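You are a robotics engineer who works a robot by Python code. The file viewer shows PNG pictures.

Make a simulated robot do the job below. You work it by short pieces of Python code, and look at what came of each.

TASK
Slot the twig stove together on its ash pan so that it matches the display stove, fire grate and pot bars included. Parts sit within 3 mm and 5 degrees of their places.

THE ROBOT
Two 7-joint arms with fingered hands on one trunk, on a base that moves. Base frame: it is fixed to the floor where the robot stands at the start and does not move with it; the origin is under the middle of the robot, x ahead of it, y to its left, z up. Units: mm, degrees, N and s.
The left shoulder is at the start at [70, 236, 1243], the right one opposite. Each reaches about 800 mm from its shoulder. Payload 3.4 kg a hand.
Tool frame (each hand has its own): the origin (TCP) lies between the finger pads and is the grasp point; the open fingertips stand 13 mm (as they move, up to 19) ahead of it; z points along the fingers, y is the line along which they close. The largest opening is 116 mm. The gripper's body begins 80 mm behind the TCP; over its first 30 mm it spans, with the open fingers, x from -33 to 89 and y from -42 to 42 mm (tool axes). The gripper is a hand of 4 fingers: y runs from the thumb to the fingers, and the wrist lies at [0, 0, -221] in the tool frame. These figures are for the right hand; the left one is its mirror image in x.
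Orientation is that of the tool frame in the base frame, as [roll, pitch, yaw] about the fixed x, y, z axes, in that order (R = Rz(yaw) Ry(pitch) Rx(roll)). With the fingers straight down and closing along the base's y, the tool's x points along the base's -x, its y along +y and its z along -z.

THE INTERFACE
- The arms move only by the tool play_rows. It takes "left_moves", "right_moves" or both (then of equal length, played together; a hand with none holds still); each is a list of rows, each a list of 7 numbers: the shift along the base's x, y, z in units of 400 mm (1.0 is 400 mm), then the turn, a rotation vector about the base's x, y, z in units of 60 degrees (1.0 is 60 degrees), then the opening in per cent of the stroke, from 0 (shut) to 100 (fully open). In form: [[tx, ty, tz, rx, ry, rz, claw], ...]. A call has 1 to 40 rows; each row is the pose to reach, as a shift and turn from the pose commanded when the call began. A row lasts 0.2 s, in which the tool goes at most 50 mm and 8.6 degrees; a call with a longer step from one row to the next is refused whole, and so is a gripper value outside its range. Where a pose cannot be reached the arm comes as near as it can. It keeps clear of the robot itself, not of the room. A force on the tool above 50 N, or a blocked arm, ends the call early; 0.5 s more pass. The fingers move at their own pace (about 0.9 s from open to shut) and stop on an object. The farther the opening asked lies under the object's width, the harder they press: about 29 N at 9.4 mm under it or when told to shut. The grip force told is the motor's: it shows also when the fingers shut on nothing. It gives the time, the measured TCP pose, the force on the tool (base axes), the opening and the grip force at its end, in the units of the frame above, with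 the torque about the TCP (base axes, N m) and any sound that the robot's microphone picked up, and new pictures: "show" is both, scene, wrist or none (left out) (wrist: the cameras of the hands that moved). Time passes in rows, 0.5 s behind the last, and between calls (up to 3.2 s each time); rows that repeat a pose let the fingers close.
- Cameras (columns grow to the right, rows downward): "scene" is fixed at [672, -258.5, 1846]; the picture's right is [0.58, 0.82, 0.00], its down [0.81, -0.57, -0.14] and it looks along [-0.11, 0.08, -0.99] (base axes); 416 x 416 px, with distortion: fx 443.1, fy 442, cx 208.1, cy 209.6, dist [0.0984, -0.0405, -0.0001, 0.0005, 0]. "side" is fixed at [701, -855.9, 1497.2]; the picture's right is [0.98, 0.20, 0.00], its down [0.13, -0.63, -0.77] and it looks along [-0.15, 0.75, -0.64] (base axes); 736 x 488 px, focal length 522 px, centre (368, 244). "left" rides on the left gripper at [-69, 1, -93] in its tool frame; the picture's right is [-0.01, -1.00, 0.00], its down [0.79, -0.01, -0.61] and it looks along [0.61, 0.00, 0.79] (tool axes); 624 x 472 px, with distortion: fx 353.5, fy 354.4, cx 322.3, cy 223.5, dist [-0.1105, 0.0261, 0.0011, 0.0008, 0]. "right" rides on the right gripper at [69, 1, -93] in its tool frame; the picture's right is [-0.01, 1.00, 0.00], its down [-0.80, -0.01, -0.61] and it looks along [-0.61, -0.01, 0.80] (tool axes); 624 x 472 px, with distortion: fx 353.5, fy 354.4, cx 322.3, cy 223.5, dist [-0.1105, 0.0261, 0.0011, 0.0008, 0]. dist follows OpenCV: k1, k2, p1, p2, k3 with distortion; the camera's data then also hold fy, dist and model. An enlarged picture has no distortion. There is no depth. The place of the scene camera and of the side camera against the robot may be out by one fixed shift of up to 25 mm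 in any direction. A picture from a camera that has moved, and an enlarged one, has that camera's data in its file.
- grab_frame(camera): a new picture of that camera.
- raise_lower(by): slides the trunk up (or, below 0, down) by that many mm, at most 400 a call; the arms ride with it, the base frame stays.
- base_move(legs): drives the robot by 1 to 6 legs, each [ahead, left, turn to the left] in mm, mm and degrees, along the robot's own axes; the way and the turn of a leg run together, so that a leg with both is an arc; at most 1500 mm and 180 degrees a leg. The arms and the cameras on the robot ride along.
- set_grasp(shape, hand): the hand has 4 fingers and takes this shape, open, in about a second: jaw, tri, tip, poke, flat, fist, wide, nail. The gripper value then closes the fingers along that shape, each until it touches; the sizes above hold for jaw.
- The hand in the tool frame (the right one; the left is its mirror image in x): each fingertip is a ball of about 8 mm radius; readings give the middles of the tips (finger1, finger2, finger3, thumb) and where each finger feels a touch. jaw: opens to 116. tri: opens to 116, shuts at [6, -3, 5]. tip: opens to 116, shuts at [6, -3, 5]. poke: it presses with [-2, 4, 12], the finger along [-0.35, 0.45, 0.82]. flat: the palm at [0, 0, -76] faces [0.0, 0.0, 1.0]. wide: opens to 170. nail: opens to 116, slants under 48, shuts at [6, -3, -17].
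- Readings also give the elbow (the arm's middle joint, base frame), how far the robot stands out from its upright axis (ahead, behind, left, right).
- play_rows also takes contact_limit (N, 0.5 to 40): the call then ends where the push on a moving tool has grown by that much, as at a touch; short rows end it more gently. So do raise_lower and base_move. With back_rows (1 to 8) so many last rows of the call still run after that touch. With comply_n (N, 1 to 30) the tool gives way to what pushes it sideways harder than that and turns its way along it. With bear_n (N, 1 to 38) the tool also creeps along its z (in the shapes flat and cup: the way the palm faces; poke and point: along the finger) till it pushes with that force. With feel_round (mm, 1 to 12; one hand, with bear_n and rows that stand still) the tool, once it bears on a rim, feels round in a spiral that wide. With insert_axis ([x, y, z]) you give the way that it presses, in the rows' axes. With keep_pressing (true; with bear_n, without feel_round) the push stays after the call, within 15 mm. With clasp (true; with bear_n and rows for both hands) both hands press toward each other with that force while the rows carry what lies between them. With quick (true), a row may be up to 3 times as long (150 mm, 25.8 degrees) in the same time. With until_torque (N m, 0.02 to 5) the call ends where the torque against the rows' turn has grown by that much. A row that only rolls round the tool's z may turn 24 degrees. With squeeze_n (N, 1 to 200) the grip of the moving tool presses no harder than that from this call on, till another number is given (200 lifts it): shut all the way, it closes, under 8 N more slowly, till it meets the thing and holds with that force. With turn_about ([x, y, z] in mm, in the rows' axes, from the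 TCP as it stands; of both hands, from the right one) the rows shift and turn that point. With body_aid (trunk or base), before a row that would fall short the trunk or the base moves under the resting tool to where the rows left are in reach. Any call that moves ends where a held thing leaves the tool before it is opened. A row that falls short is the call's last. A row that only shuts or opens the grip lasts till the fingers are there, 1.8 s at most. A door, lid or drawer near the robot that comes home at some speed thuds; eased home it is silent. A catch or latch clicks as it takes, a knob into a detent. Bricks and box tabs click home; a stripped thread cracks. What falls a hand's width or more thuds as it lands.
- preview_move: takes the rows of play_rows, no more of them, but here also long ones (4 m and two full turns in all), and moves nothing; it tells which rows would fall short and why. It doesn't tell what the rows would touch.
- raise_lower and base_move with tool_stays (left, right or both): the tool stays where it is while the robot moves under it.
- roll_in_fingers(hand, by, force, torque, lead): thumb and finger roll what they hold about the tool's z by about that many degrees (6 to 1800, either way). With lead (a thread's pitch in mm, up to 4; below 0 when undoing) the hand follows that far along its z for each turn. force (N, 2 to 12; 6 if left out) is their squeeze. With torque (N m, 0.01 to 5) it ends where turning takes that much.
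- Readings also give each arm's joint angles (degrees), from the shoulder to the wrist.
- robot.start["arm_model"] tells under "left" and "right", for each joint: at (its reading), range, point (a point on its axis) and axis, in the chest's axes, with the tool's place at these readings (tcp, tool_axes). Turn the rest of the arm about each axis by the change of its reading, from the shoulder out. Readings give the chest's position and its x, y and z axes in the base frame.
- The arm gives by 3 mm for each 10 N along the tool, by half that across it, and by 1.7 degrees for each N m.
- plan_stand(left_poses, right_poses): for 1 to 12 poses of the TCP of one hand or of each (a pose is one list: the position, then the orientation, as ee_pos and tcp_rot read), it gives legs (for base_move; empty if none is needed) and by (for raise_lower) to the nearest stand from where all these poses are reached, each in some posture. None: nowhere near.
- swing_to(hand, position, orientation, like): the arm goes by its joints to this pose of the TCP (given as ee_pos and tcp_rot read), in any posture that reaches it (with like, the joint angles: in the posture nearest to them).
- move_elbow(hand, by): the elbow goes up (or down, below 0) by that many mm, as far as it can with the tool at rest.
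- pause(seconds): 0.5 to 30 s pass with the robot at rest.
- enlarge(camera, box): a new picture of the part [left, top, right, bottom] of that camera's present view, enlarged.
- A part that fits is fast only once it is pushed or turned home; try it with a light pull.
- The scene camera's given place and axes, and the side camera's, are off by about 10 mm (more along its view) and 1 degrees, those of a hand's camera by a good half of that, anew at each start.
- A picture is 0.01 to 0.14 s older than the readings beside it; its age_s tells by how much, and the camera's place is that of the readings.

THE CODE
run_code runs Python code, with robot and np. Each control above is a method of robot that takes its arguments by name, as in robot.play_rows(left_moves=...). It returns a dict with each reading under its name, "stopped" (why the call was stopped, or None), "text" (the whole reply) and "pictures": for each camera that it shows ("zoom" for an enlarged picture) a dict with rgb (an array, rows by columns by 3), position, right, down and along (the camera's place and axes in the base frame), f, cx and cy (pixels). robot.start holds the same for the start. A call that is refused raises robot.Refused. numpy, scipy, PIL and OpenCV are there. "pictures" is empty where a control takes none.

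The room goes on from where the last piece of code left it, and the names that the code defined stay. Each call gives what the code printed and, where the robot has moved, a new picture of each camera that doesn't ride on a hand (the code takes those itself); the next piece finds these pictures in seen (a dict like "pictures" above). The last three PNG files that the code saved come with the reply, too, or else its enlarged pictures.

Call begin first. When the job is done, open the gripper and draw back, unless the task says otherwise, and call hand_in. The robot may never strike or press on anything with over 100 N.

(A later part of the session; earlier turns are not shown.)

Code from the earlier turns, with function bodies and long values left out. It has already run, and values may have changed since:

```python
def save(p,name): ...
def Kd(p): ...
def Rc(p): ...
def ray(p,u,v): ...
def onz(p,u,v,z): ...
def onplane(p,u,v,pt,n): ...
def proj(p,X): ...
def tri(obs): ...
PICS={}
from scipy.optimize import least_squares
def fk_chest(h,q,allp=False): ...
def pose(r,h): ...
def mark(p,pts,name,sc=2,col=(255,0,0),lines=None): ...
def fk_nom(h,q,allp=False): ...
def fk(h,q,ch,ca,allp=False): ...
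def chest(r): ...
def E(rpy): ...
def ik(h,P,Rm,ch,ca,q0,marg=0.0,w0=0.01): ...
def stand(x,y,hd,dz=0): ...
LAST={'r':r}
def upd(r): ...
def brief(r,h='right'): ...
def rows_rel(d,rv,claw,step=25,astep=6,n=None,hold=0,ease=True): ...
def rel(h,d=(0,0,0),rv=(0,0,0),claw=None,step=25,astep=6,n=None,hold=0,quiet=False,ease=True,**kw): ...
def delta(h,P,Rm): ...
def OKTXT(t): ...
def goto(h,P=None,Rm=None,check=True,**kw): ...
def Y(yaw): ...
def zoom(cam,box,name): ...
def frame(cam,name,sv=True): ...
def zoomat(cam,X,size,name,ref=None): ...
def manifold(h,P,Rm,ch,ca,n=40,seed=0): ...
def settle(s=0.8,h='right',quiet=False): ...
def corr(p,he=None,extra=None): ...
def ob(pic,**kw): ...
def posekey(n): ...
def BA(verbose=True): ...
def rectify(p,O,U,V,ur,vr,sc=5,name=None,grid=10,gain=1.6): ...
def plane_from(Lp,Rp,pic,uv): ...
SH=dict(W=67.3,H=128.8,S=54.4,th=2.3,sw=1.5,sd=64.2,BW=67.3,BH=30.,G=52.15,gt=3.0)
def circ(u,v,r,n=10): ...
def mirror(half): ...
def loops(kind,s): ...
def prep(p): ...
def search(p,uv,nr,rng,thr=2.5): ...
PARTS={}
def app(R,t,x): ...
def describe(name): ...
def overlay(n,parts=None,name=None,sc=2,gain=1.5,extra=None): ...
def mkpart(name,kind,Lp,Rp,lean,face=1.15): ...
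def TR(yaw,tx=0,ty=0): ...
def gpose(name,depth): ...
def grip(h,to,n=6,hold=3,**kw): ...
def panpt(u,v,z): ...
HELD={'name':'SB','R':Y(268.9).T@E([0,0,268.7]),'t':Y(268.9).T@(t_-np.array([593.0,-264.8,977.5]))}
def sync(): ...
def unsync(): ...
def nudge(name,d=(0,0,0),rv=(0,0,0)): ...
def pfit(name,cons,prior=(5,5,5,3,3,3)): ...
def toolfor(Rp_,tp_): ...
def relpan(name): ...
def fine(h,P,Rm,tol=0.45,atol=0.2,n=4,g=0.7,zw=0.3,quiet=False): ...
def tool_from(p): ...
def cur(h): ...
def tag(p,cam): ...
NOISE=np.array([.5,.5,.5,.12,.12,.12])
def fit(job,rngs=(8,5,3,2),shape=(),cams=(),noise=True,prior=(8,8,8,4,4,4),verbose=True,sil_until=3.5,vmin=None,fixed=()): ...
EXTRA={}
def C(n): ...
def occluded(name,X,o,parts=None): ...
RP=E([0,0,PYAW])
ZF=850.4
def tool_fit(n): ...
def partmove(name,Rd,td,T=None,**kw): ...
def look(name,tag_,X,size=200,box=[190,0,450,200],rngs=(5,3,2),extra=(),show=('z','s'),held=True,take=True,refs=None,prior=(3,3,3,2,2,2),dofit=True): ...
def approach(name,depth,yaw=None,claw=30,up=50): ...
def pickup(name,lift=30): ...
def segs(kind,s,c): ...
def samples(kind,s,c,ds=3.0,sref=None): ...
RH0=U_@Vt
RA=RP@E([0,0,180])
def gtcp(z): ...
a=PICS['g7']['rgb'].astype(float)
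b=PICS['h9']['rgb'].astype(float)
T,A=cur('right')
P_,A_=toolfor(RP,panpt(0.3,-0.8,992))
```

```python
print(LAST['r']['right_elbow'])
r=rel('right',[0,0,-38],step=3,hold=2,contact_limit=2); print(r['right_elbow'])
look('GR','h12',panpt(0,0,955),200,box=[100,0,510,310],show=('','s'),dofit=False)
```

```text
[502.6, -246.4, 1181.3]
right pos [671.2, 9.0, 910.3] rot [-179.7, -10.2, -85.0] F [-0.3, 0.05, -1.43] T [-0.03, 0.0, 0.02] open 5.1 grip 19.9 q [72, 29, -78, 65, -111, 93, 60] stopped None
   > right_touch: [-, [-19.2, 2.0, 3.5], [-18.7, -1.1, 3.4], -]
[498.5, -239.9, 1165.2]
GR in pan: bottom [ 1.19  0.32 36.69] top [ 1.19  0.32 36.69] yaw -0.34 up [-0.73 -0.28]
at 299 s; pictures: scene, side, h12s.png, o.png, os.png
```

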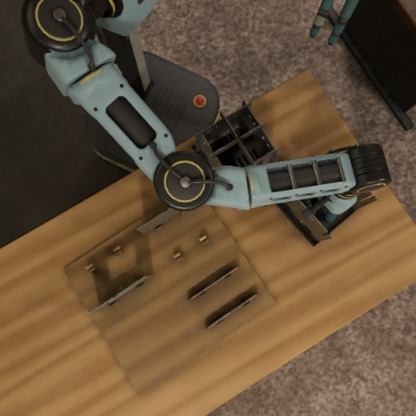

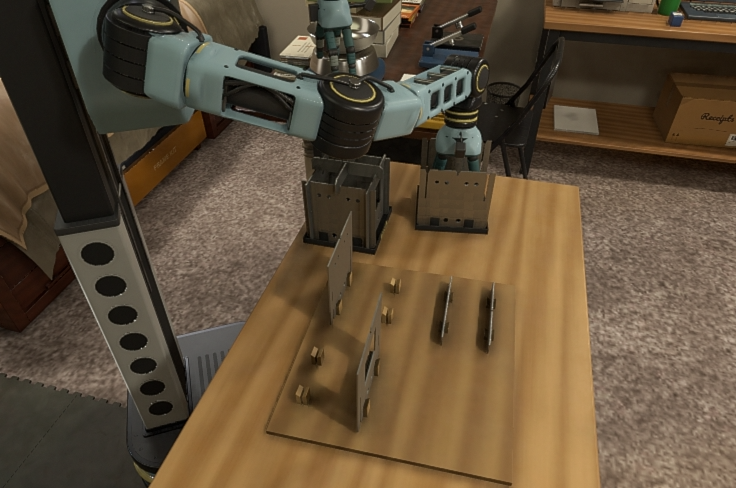

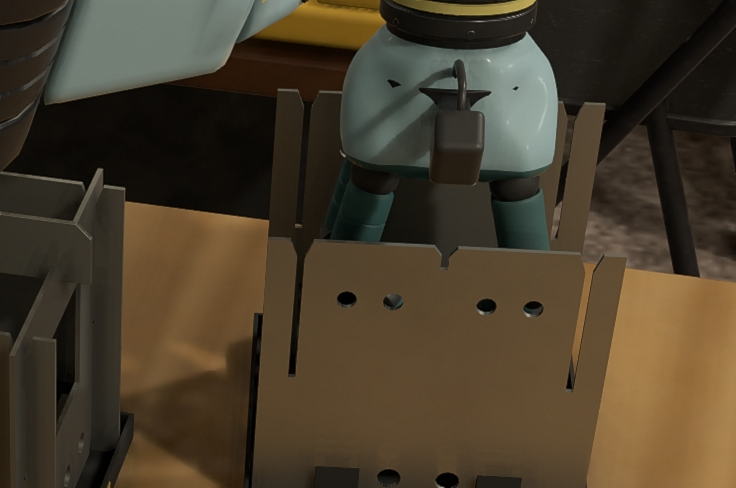

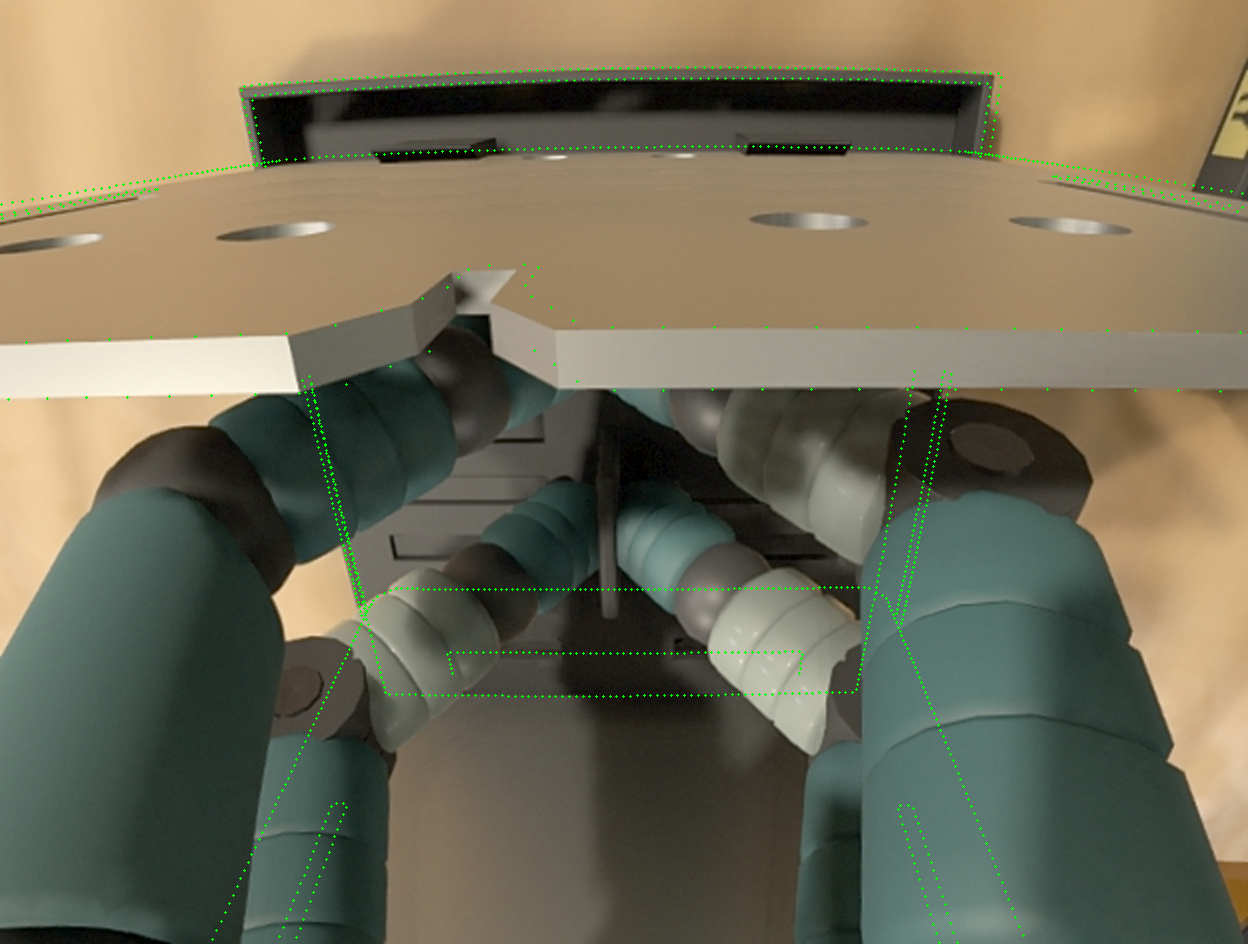

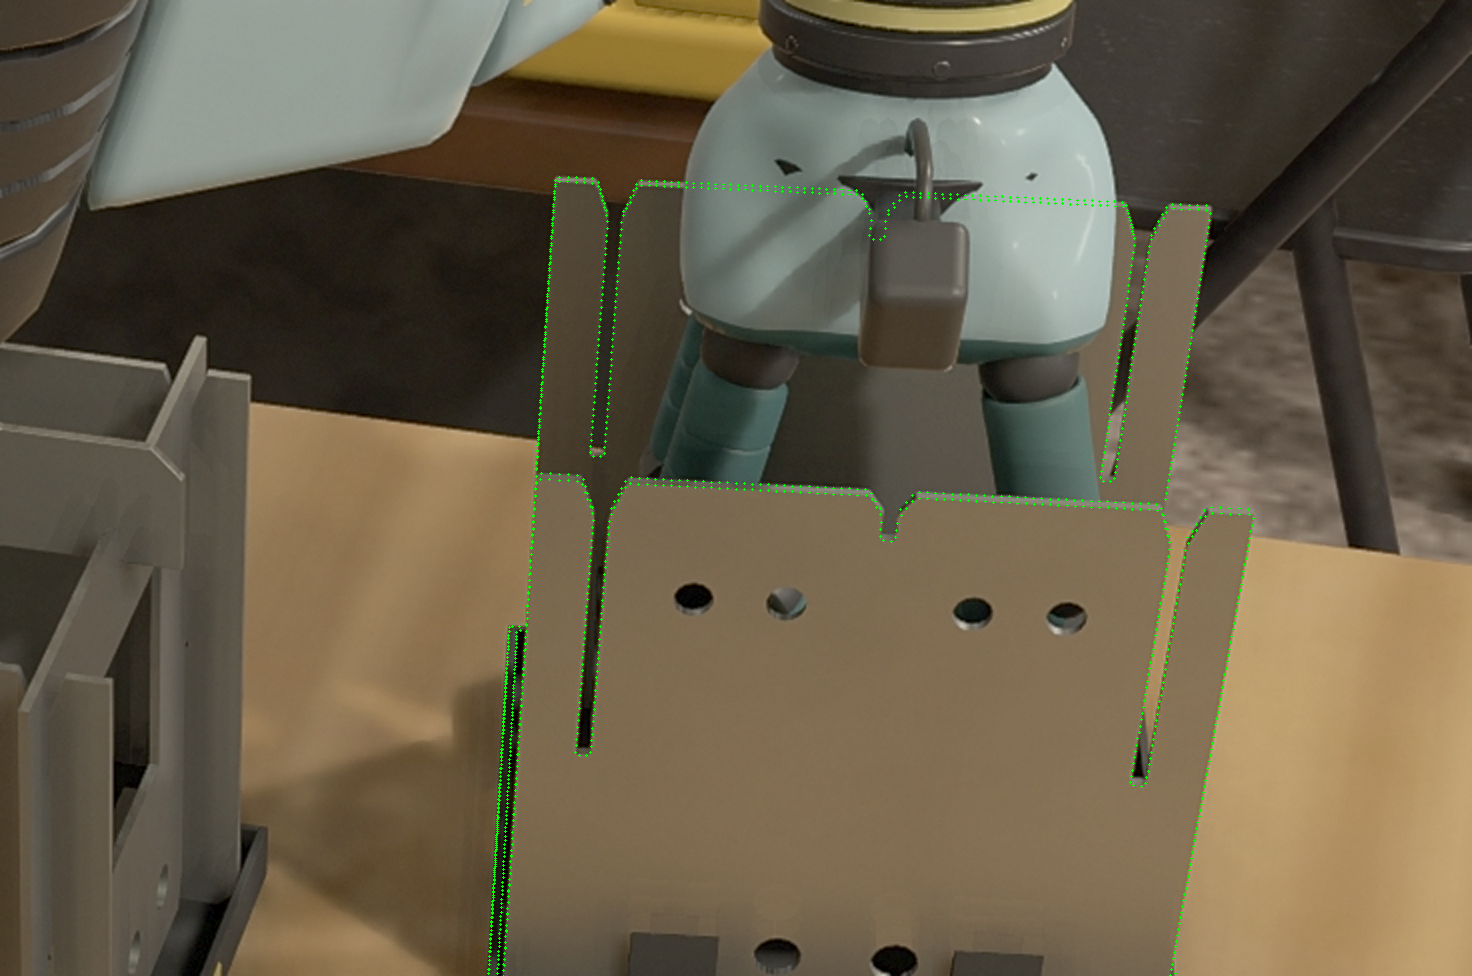

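```python
def camfit(pic,cons):
    p=PICS[pic]
    def f(x):
        q=corr(p,None,x); res=[]
        for nm,loc,uv,w in cons:
            k,R_,t_=PARTS[nm]; res+=list((proj(q,R_@np.array(loc,float)+t_)[0]-uv)/w)
        return np.r_[res,x/(NOISE*1.5)]
    s=least_squares(f,np.zeros(6)); EXTRA[posekey(pic)]=s.x; print('res',s.fun[:-6].round(1),'corr',s.x)
def fromheld(pic):
    T,A=tool_fit(pic); n=HELD['name']; PARTS[n]=(PARTS[n][0],A@HELD['R'],T+A@HELD['t']); relpan(n)
H_=SH['H']; PO=SH['PO']
camfit('h12',[('SA',(-4.3,1,H_),(144.5,168),3),('SA',(4.3,1,H_),(277.5,165),3),('SA',(-4.3,-1,H_),(150,196),3),('SA',(4.3,-1,H_),(279,193.5),3),('PAN',(PO,-PO,0),(120,45),.7),('PAN',(-PO,-PO,0),(497,37.5),.7)])
fromheld('h12')
```

```text
res [ 0.3 -0.2 -0.1 -0.1  0.5  0.1  0.   0.4 -1.  -0.3  0.5  0.2] corr [ 1.11  0.13 -0.85 -0.13  0.14 -0.02]
GR in pan: bottom [ 0.42 -0.23 37.34] top [ 0.42 -0.23 37.34] yaw -0.42 up [-0.84 -0.15]
at 299 s; pictures: none, as the robot has not moved
```

```python
rel('right',RP@np.array([0,-0.4,-2]),[0,0,0.2],n=2,hold=1,contact_limit=2.5,quiet=True)
r=rel('right',[0,0,-7],step=0.8,hold=2,contact_limit=2.5)
settle(0.6)
frame('right','h13'); fromheld('h13')
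```

```text
right pos [670.1, 9.3, 905.5] rot [180.0, -9.7, -84.5] F [-0.1, -0.2, 1.4] T [0.01, -0.01, 0.02] open 5.1 grip 19.8 q [71, 29, -78, 64, -111, 92, 59] stopped stopped in row 9 (right hand): the force on the tool changed by as much as was asked; the commanded pose now lies on the row's line, as far along as the tool got
   > right_touch: [-, [-18.9, 2.1, 3.3], [-18.6, -1.4, 2.8], -]
right pos [670.4, 9.0, 905.5] rot [180.0, -9.7, -84.5] F [-0.24, 0.18, 1.66] T [0.04, 0.05, -0.01] open 5.1 grip 20.1 q [71, 29, -78, 64, -111, 92, 59] stopped None
   > right_touch: [-, [-19.1, 1.7, 3.5], [-19.3, -0.8, 2.5], -]
GR in pan: bottom [ 1.32 -0.01 31.66] top [ 1.32 -0.01 31.66] yaw 0.12 up [-0.39 -0.51]
at 302 s; pictures: scene, side, h13.png
```

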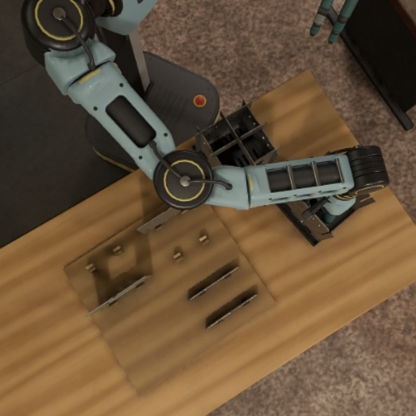

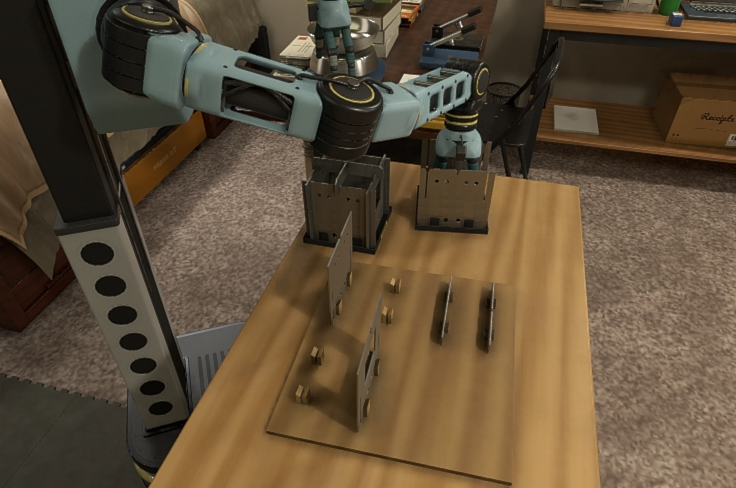

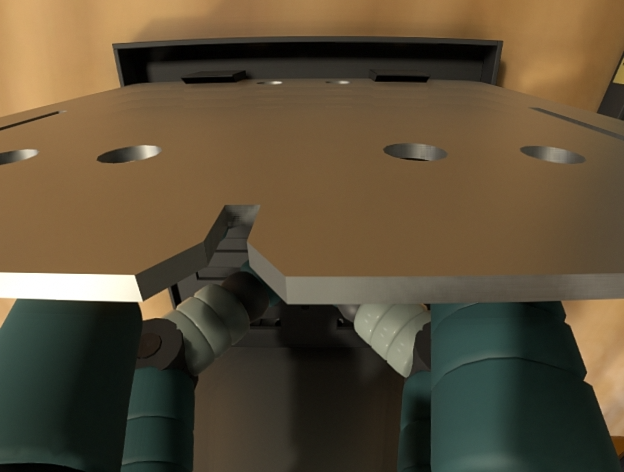

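```python
rel('right',[0,0,0.6],n=1,hold=1,quiet=True)
grip('right',14,n=7,hold=2)
rel('right',[0,0,30],step=3,contact_limit=3)
rel('right',[0,0,95],step=6,contact_limit=3)
HELD['name']=None; PLACED=['SB','SA','GR']
goto('right',panpt(-15,0,1060),TR(185.5,0,15),claw=90,quiet=True); settle(0.5)
frame('right','p5'); zoom('right',[130,60,490,330],'p5z'); zoomat('side',panpt(0,0,915),200,'p5s')
```

```text
right pos [670.3, 8.9, 905.3] rot [-179.9, -9.8, -84.6] F [-0.34, 0.14, 0.66] T [-0.02, -0.03, 0.02] open 15.0 grip 0.2 q [71, 29, -78, 64, -111, 92, 59] stopped None
  tips [[18.7, 15.8, 5.0], [-19.0, 16.1, 5.0], [-19.2, -16.0, 4.8], [19.5, -15.8, 4.6]]
right pos [670.3, 9.3, 935.9] rot [-179.9, -10.1, -84.7] F [0.2, 0.1, -0.2] T [0.02, 0.02, 0.03] open 15.0 grip 0.2 q [74, 30, -77, 67, -110, 96, 60] stopped None
right pos [670.1, 9.6, 1030.5] rot [-179.5, -10.1, -84.5] F [-0.2, 0.0, -0.1] T [0.0, 0.01, -0.03] open 15.0 grip 0.1 q [82, 31, -73, 71, -106, 106, 61] stopped None
right pos [652.5, 27.8, 1060.0] rot [-179.6, -15.0, -174.7] F [0.34, 0.07, 0.1] T [0.03, 0.01, 0.03] open 103.8 grip 0.1 q [81, 26, -62, 57, -98, 113, 145] stopped None
at 318 s; pictures: scene, side, p5.png, p5z.png, p5s.png
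```

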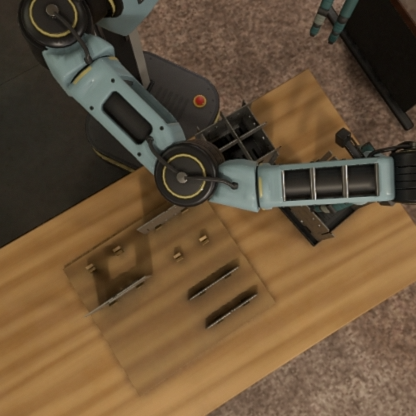

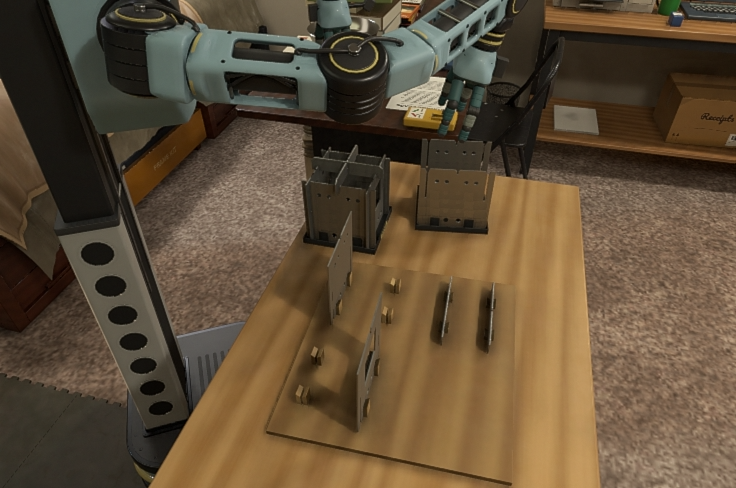

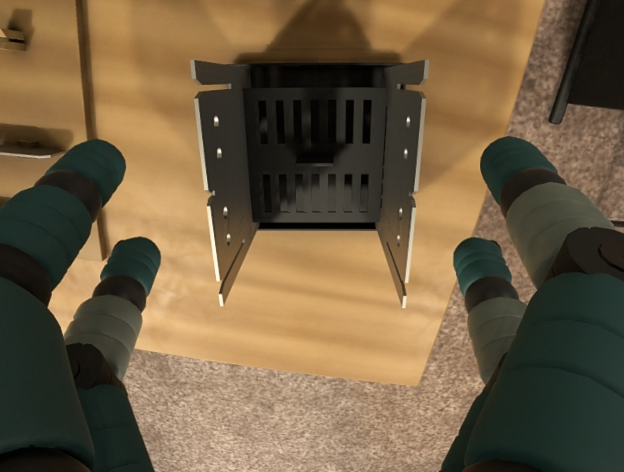

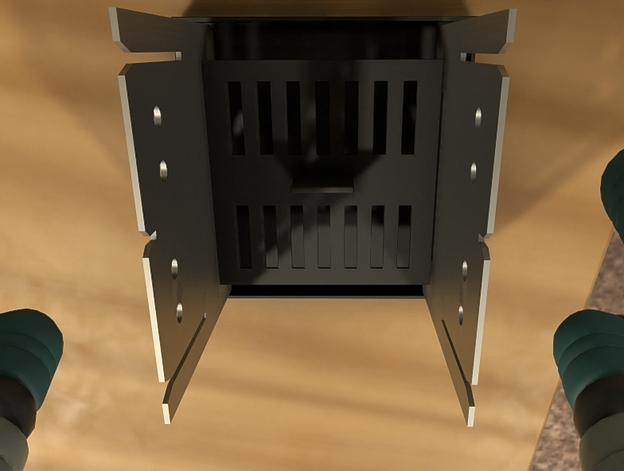

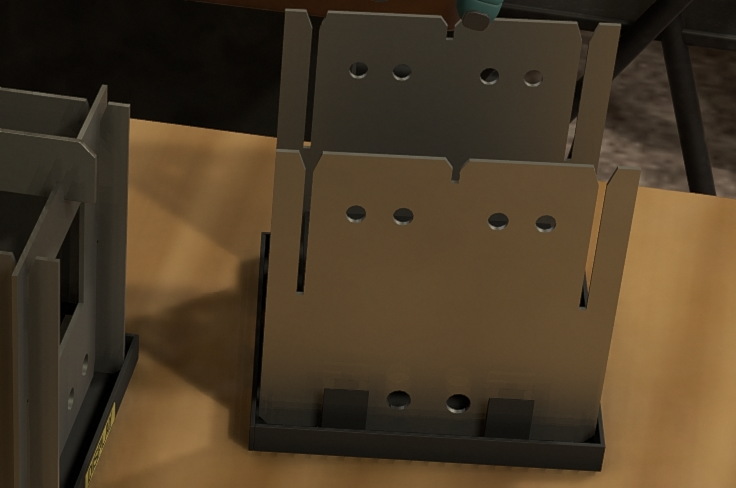

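```python
PARTS['SB']=('side',RP@E([0.5,0,0]),panpt(0.65,53.7,ZF+1.7)); PARTS['SA']=('side',RA@E([0,0,0]),panpt(0.05,-55.4,ZF+1.6)); PARTS['GR']=('grate',RP,panpt(0.5,-0.5,ZF+32.1))
fit({'SB':['p5s'],'SA':['p5s']},rngs=(6,3,2),prior=(.5,.3,.2,1,.2,.2),verbose=False); relpan('SB'); relpan('SA')
fit({'SB':['p5','p5z','p5s'],'SA':['p5','p5z','p5s'],'PAN':['p5z'],'GR':['p5z']},rngs=(8,5,3,2),fixed=['PAN'],prior=(1,1,.5,.7,.5,.5)); relpan('SB'); relpan('SA'); relpan('GR'); overlay('p5z',['SA','SB','PAN','GR'],'a.png',gain=2)
```

```text
SB in pan: bottom [ 0.61 53.22  1.8 ] top [  0.8   53.44 130.88] yaw -0.02 up [0.09 0.1 ]
SA in pan: bottom [ -0.06 -56.09   1.51] top [  0.12 -55.03 130.59] yaw 179.99 up [0.08 0.47]
SB bottom [663.14  79.89 852.35] top [663.31  79.78 981.42] yaw 5.51 lean(to +n) -0.06 roll(u up) -0.07
     SB sd [0.09 0.3  0.18 0.13 0.09 0.08] [('p5', 233, 0.21), ('p5z', 246, 0.18), ('p5s', 220, 0.28)]
SA bottom [672.94 -28.88 852.03] top [672.98 -28.27 981.1 ] yaw -174.62 lean(to +n) -0.27 roll(u up) 0.05
     SA sd [0.05 0.25 0.16 0.08 0.06 0.07] [('p5', 259, 0.21), ('p5z', 250, 0.19), ('p5s', 329, 0.24)]
     PAN sd [0.01 0.01 0.01 0.01 0.01 0.01] [('p5z', 153, 0.21)]
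GR bottom [667.84  25.17 882.92] top [667.84  25.17 882.92] yaw 5.48 lean(to +n) 0.30 roll(u up) 0.18
     GR sd [0.31 0.51 0.32 0.46 0.33 0.12] [('p5z', 173, 0.15)]
SB in pan: bottom [ 0.62 53.29  1.95] top [  0.78  53.16 131.02] yaw 0.02 up [ 0.07 -0.06]
SA in pan: bottom [ -0.03 -55.92   1.63] top [  0.08 -55.32 130.7 ] yaw 179.89 up [0.05 0.27]
GR in pan: bottom [ 0.07 -1.63 32.52] top [ 0.07 -1.63 32.52] yaw -0.01 up [-0.18  0.3 ]
at 318 s; pictures: a.png
```

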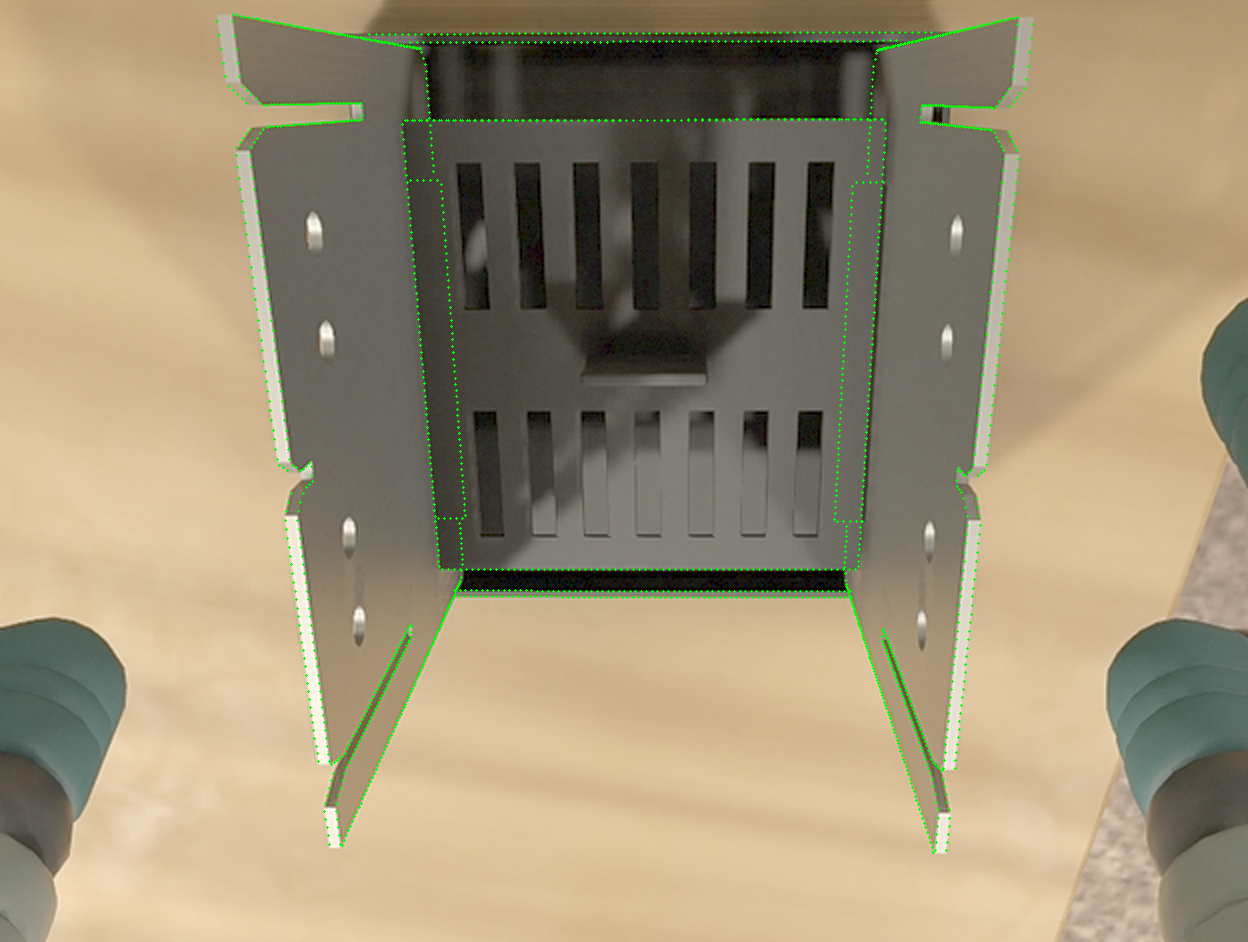

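```python
goto('right',[670,-150,1070],Y(230),claw=40,quiet=True)
r=upd(robot.raise_lower(by=70)); print(r['chest position'])
goto('right',[600,-420,1070],Y(268.7),quiet=True)
G,yw=approach('FR',10)
frame('right','g8',False); overlay('g8',['FR'],'a.png')
ch,ca=chest(LAST['r'])
for z in(1115,972): print(ik('right',panpt(54.6,-1,z),Y(275),ch,ca,np.array([80,30,-80,60,-100,90,50.]),marg=3))
```

```text
[75.2, -70.8, 1319.3]
right pos [590.2, -432.6, 976.2] rot [180.0, 0.4, -90.9] F [0.22, 0.03, -0.27] T [0.03, 0.01, -0.03] open 35.7 grip 0.1 q [64, 109, -94, 101, -86, 58, 22] stopped None
err [-0.92  0.02  1.64] [-0.38  0.07 -0.38]
(array([ 87.18,  26.85, -77.91,  51.96, -98.56,  95.51,  49.37]), np.float64(0.0010102895537929945))
(array([  74.54,   21.85,  -81.13,   42.31, -101.67,   80.03,   45.24]), np.float64(0.0024686483587473503))
at 332 s; pictures: scene, side, a.png
```

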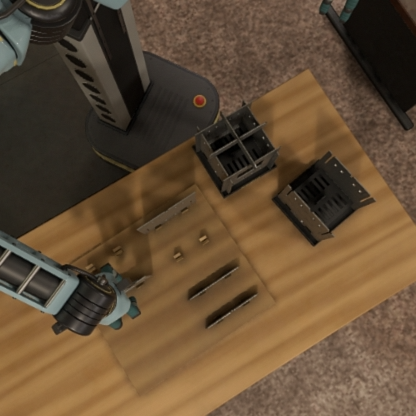

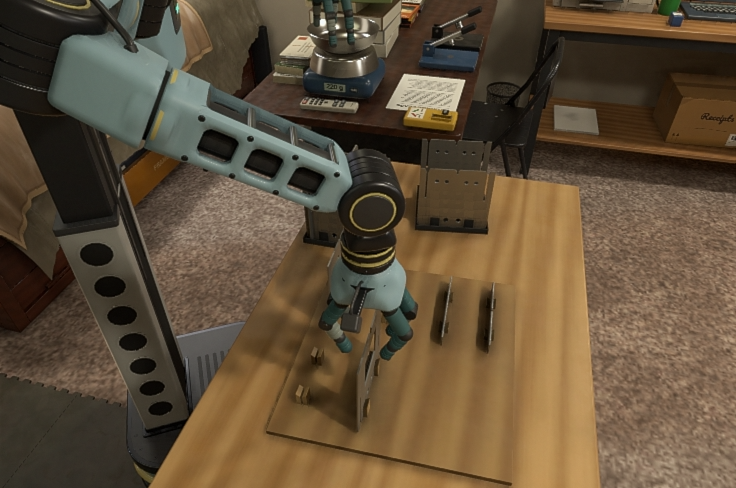

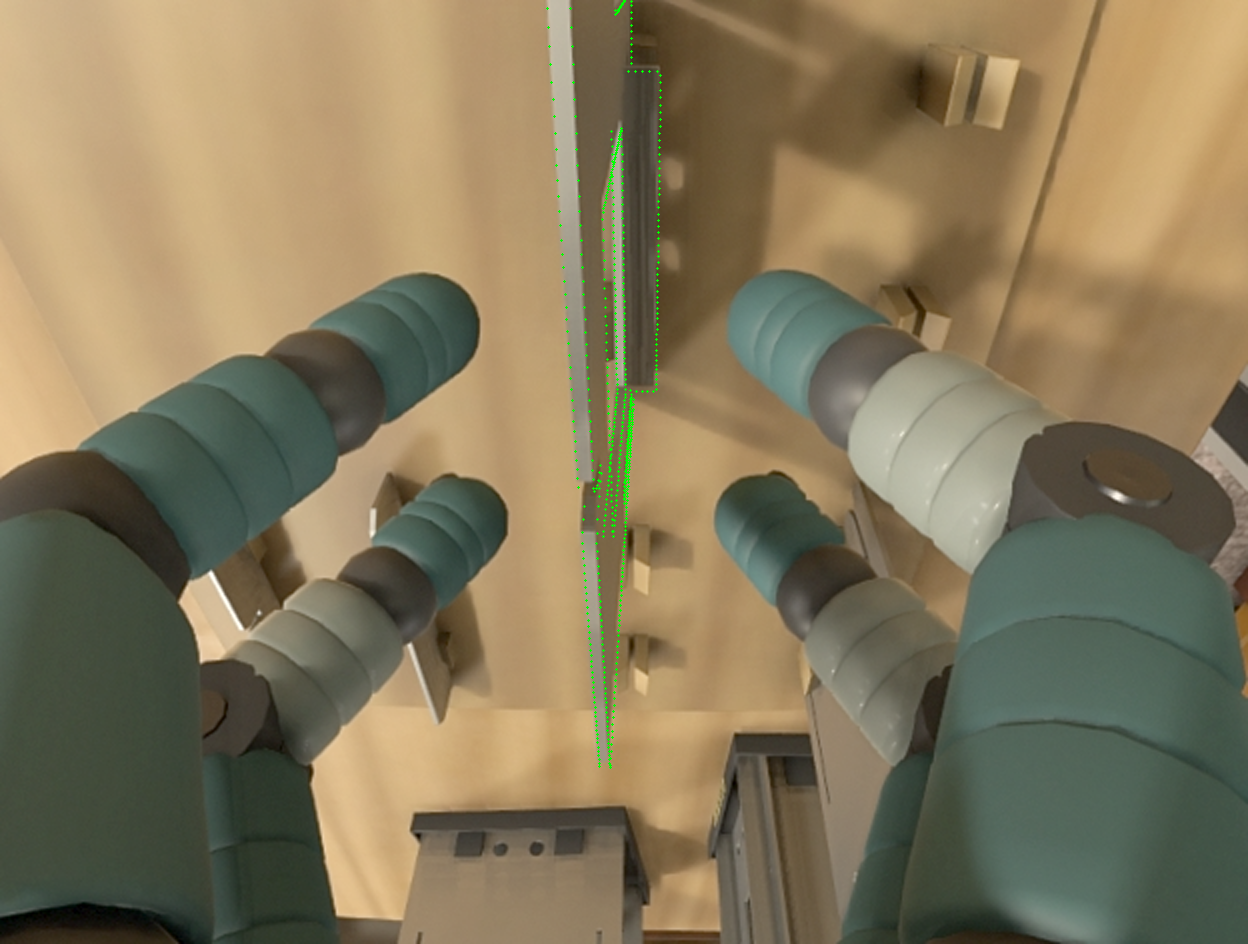

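```python
def pickup(name,lift=30,**kw):
    T,A=cur('right'); k,R_,t_=PARTS[name]; yw=np.degrees(np.arctan2(R_[1,0],R_[0,0]))
    HELD.update(name=name,R=A.T@E([0,0,yw]),t=A.T@(t_-T)); print('pre',HELD['t'])
    grip('right',0,**kw); r=rel('right',[0,0,lift],step=4,hold=2); return r
pickup('FR',squeeze_n=200)
goto('right',[592,-434,1050],None,step=15,quiet=True)
goto('right',[720,-400,1050],Y(270),step=18,quiet=True)
goto('right',[720,-380,1050],Y(360),step=18,astep=5,hold=3)
HELD['R']=RH0.copy(); HELD['t']=HELD['t']+np.array([-0.8,0.5,0]); HELD['t'][1]=0.8
look('FR','h14',[720,-380,990],170,dofit=False,refs=[])
```

```text
pre [  0.79   1.04 117.43]
right pos [590.3, -433.7, 974.9] rot [-180.0, 0.3, -91.2] F [-0.06, 0.05, 0.16] T [0.03, -0.02, -0.01] open 8.8 grip 29.5 q [63, 109, -94, 101, -86, 58, 22] stopped None
   > right_touch: [[18.8, 0.7, 2.1], [-18.7, 0.9, 2.0], [-19.1, -2.5, 1.7], [19.2, -2.1, 0.6]]
  tips [[19.0, 4.9, 1.7], [-19.6, 4.8, 1.9], [-18.6, -7.2, 1.9], [19.0, -6.9, 2.0]]
right pos [590.5, -433.0, 1005.1] rot [-180.0, 0.3, -91.1] F [0.11, 0.18, -2.05] T [-0.04, -0.04, -0.02] open 8.8 grip 28.8 q [65, 112, -90, 104, -85, 64, 21] stopped None
   > right_touch: [[19.0, 0.2, 2.2], [-19.1, -0.4, 1.9], [-19.6, -2.6, 2.5], [18.6, -1.9, 0.7]]
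right pos [721.2, -378.4, 1048.6] rot [179.9, 0.3, -0.3] F [0.03, -0.04, -2.13] T [-0.01, 0.02, -0.03] open 8.7 grip 29.3 q [64, 86, -71, 76, -89, 82, -70] stopped None
   > right_touch: [[18.6, -0.3, 0.7], [-19.4, 0.0, 1.9], [-20.1, -2.4, 2.4], [19.2, -1.6, 2.0]]
FR in pan: bottom [  13.27 -408.87   79.7 ] top [  14.78 -406.39  208.75] yaw -4.40 up [0.67 1.1 ]
at 347 s; pictures: scene, side, h14s.png, oz.png, os.png
```

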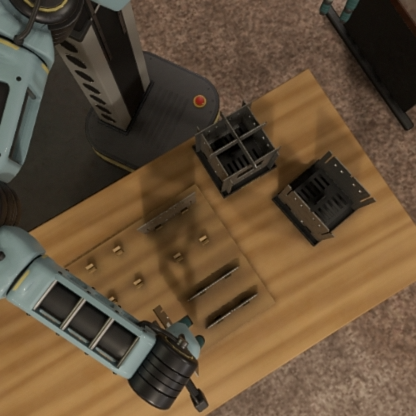

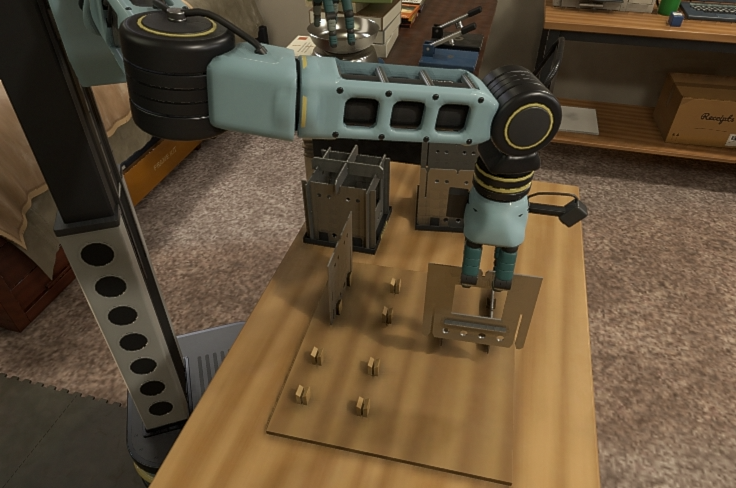

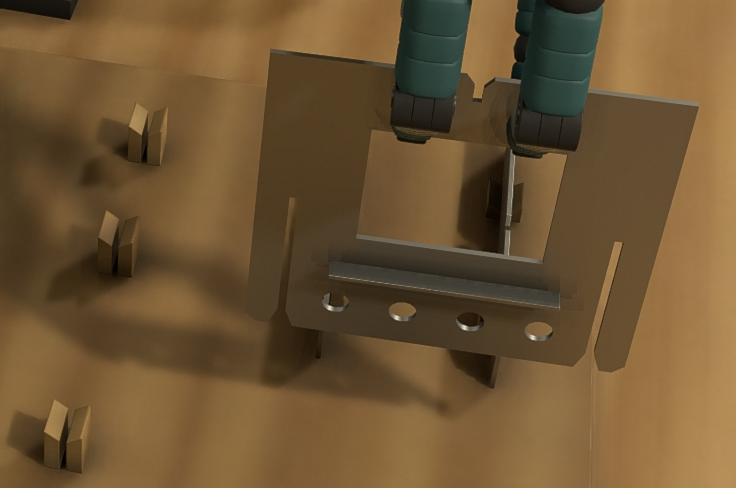

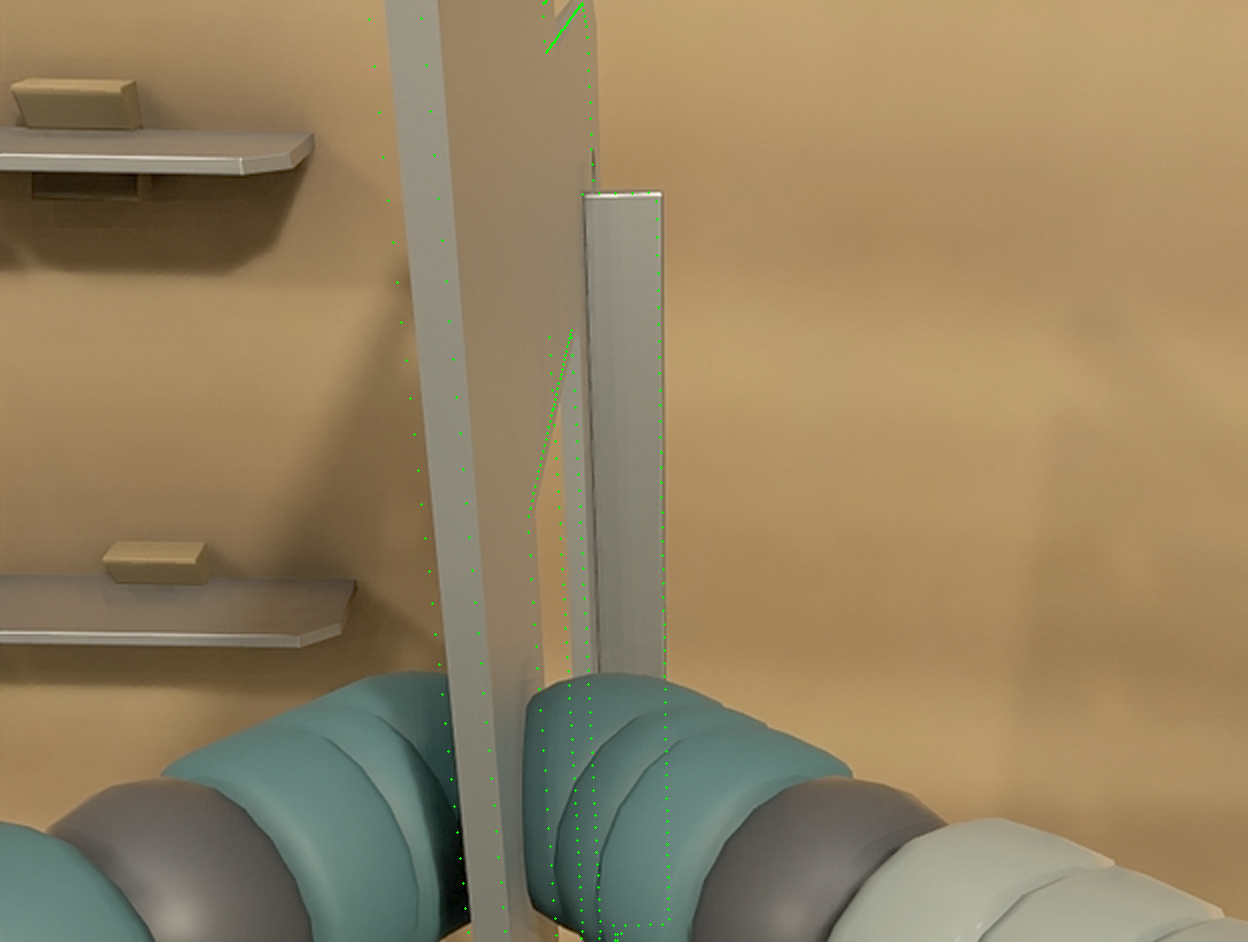

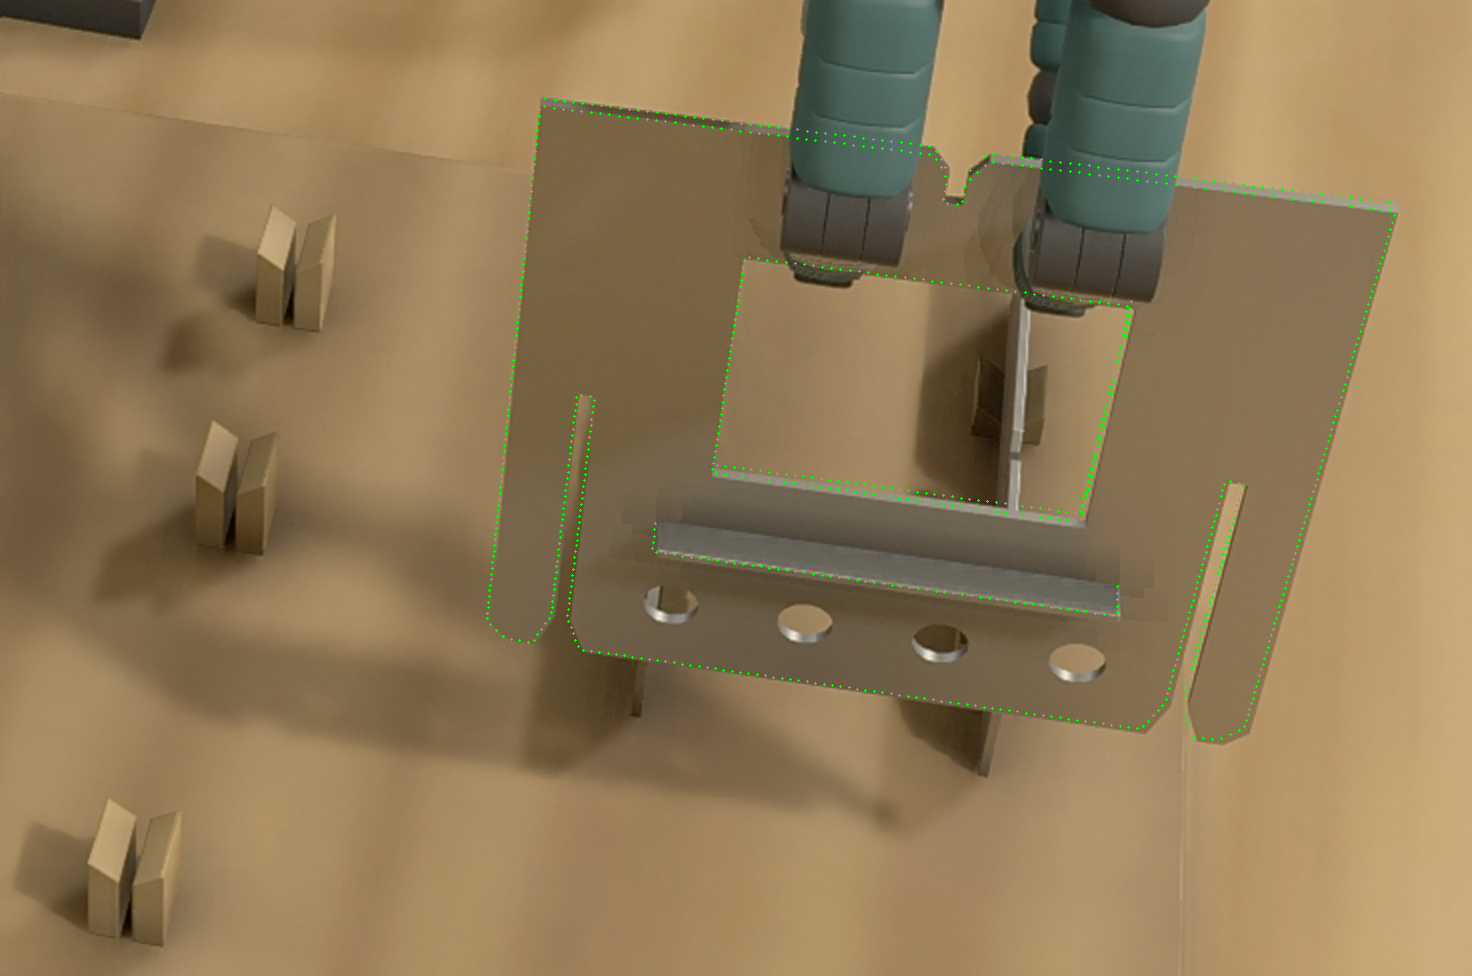

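```python
nudge('FR',[0.3,-0.55,-0.3],[0.05,0,-0.1])
look('FR','h14',None,take=False,refs=[],show=(),rngs=(5,3,2))
RF=RP@E([0,0,-90]); UC=0.33; VC=-1.25
goto('right',[715,-300,1125],Y(290),step=18,astep=5,quiet=True)
P_,A_=toolfor(RF,panpt(UC+54.7,VC,ZF+150)); goto('right',P_,A_,step=18,hold=2,quiet=True)
P_,A_=toolfor(RF,panpt(UC+54.7,VC,ZF+137)); goto('right',P_,A_,step=4,hold=3)
look('FR','h15',panpt(40,0,1010),220,refs=['SA','SB'],show=('','z','s'))
```

```text
FR bottom [ 720.67 -379.99  930.53] top [ 721.27 -376.84 1059.57] yaw 0.49 lean(to +n) 1.40 roll(u up) -0.28
     FR sd [0.05 0.27 0.28 0.07 0.07 0.09] [('h14', 196, 0.29), ('h14z', 86, 0.24), ('h14s', 390, 0.23)]
pose corr [ 0.38  0.34 -0.15  0.   -0.08  0.01]
in hand [  0.91   1.19 117.33] [[1.0, -0.013, -0.0], [-0.013, -1.0, -0.021], [-0.0, 0.021, -1.0]]
FR in pan: bottom [  13.89 -409.99   80.13] top [  14.8  -406.91  209.17] yaw -5.00 up [0.4  1.37]
right pos [720.7, 31.1, 1104.7] rot [-178.4, 0.1, -85.1] F [0.06, 0.09, -1.87] T [0.01, -0.03, -0.02] open 8.6 grip 29.4 q [81, 28, -69, 57, -107, 97, 51] stopped None
   > right_touch: [[18.1, -0.3, 0.8], [-18.9, 0.3, 1.7], [-18.0, -1.6, 1.8], [19.5, -2.2, 2.3]]
FR bottom [722.27  30.15 986.78] top [ 721.86   29.41 1115.86] yaw -84.00 lean(to +n) -0.22 roll(u up) -0.31
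     FR sd [0.05 0.24 0.3  0.2  0.05 0.05] [('h15', 225, 0.33), ('h15z', 101, 0.27), ('h15s', 306, 0.22)]
     SA sd [0.01 0.01 0.01 0.01 0.01 0.01] []
     SB sd [0.01 0.01 0.01 0.01 0.01 0.01] [('h15', 147, 0.33), ('h15z', 58, 0.27)]
pose corr [ 0.45  0.15 -0.83 -0.13 -0.14  0.02]
in hand [  0.1    1.25 117.84] [[1.0, -0.017, 0.007], [-0.016, -1.0, -0.023], [0.007, 0.022, -1.0]]
FR in pan: bottom [ 54.72  -1.89 136.38] top [ 54.24  -2.58 265.46] yaw -89.49 up [-0.21 -0.31]
at 358 s; pictures: scene, side, o.png, oz.png, os.png
```

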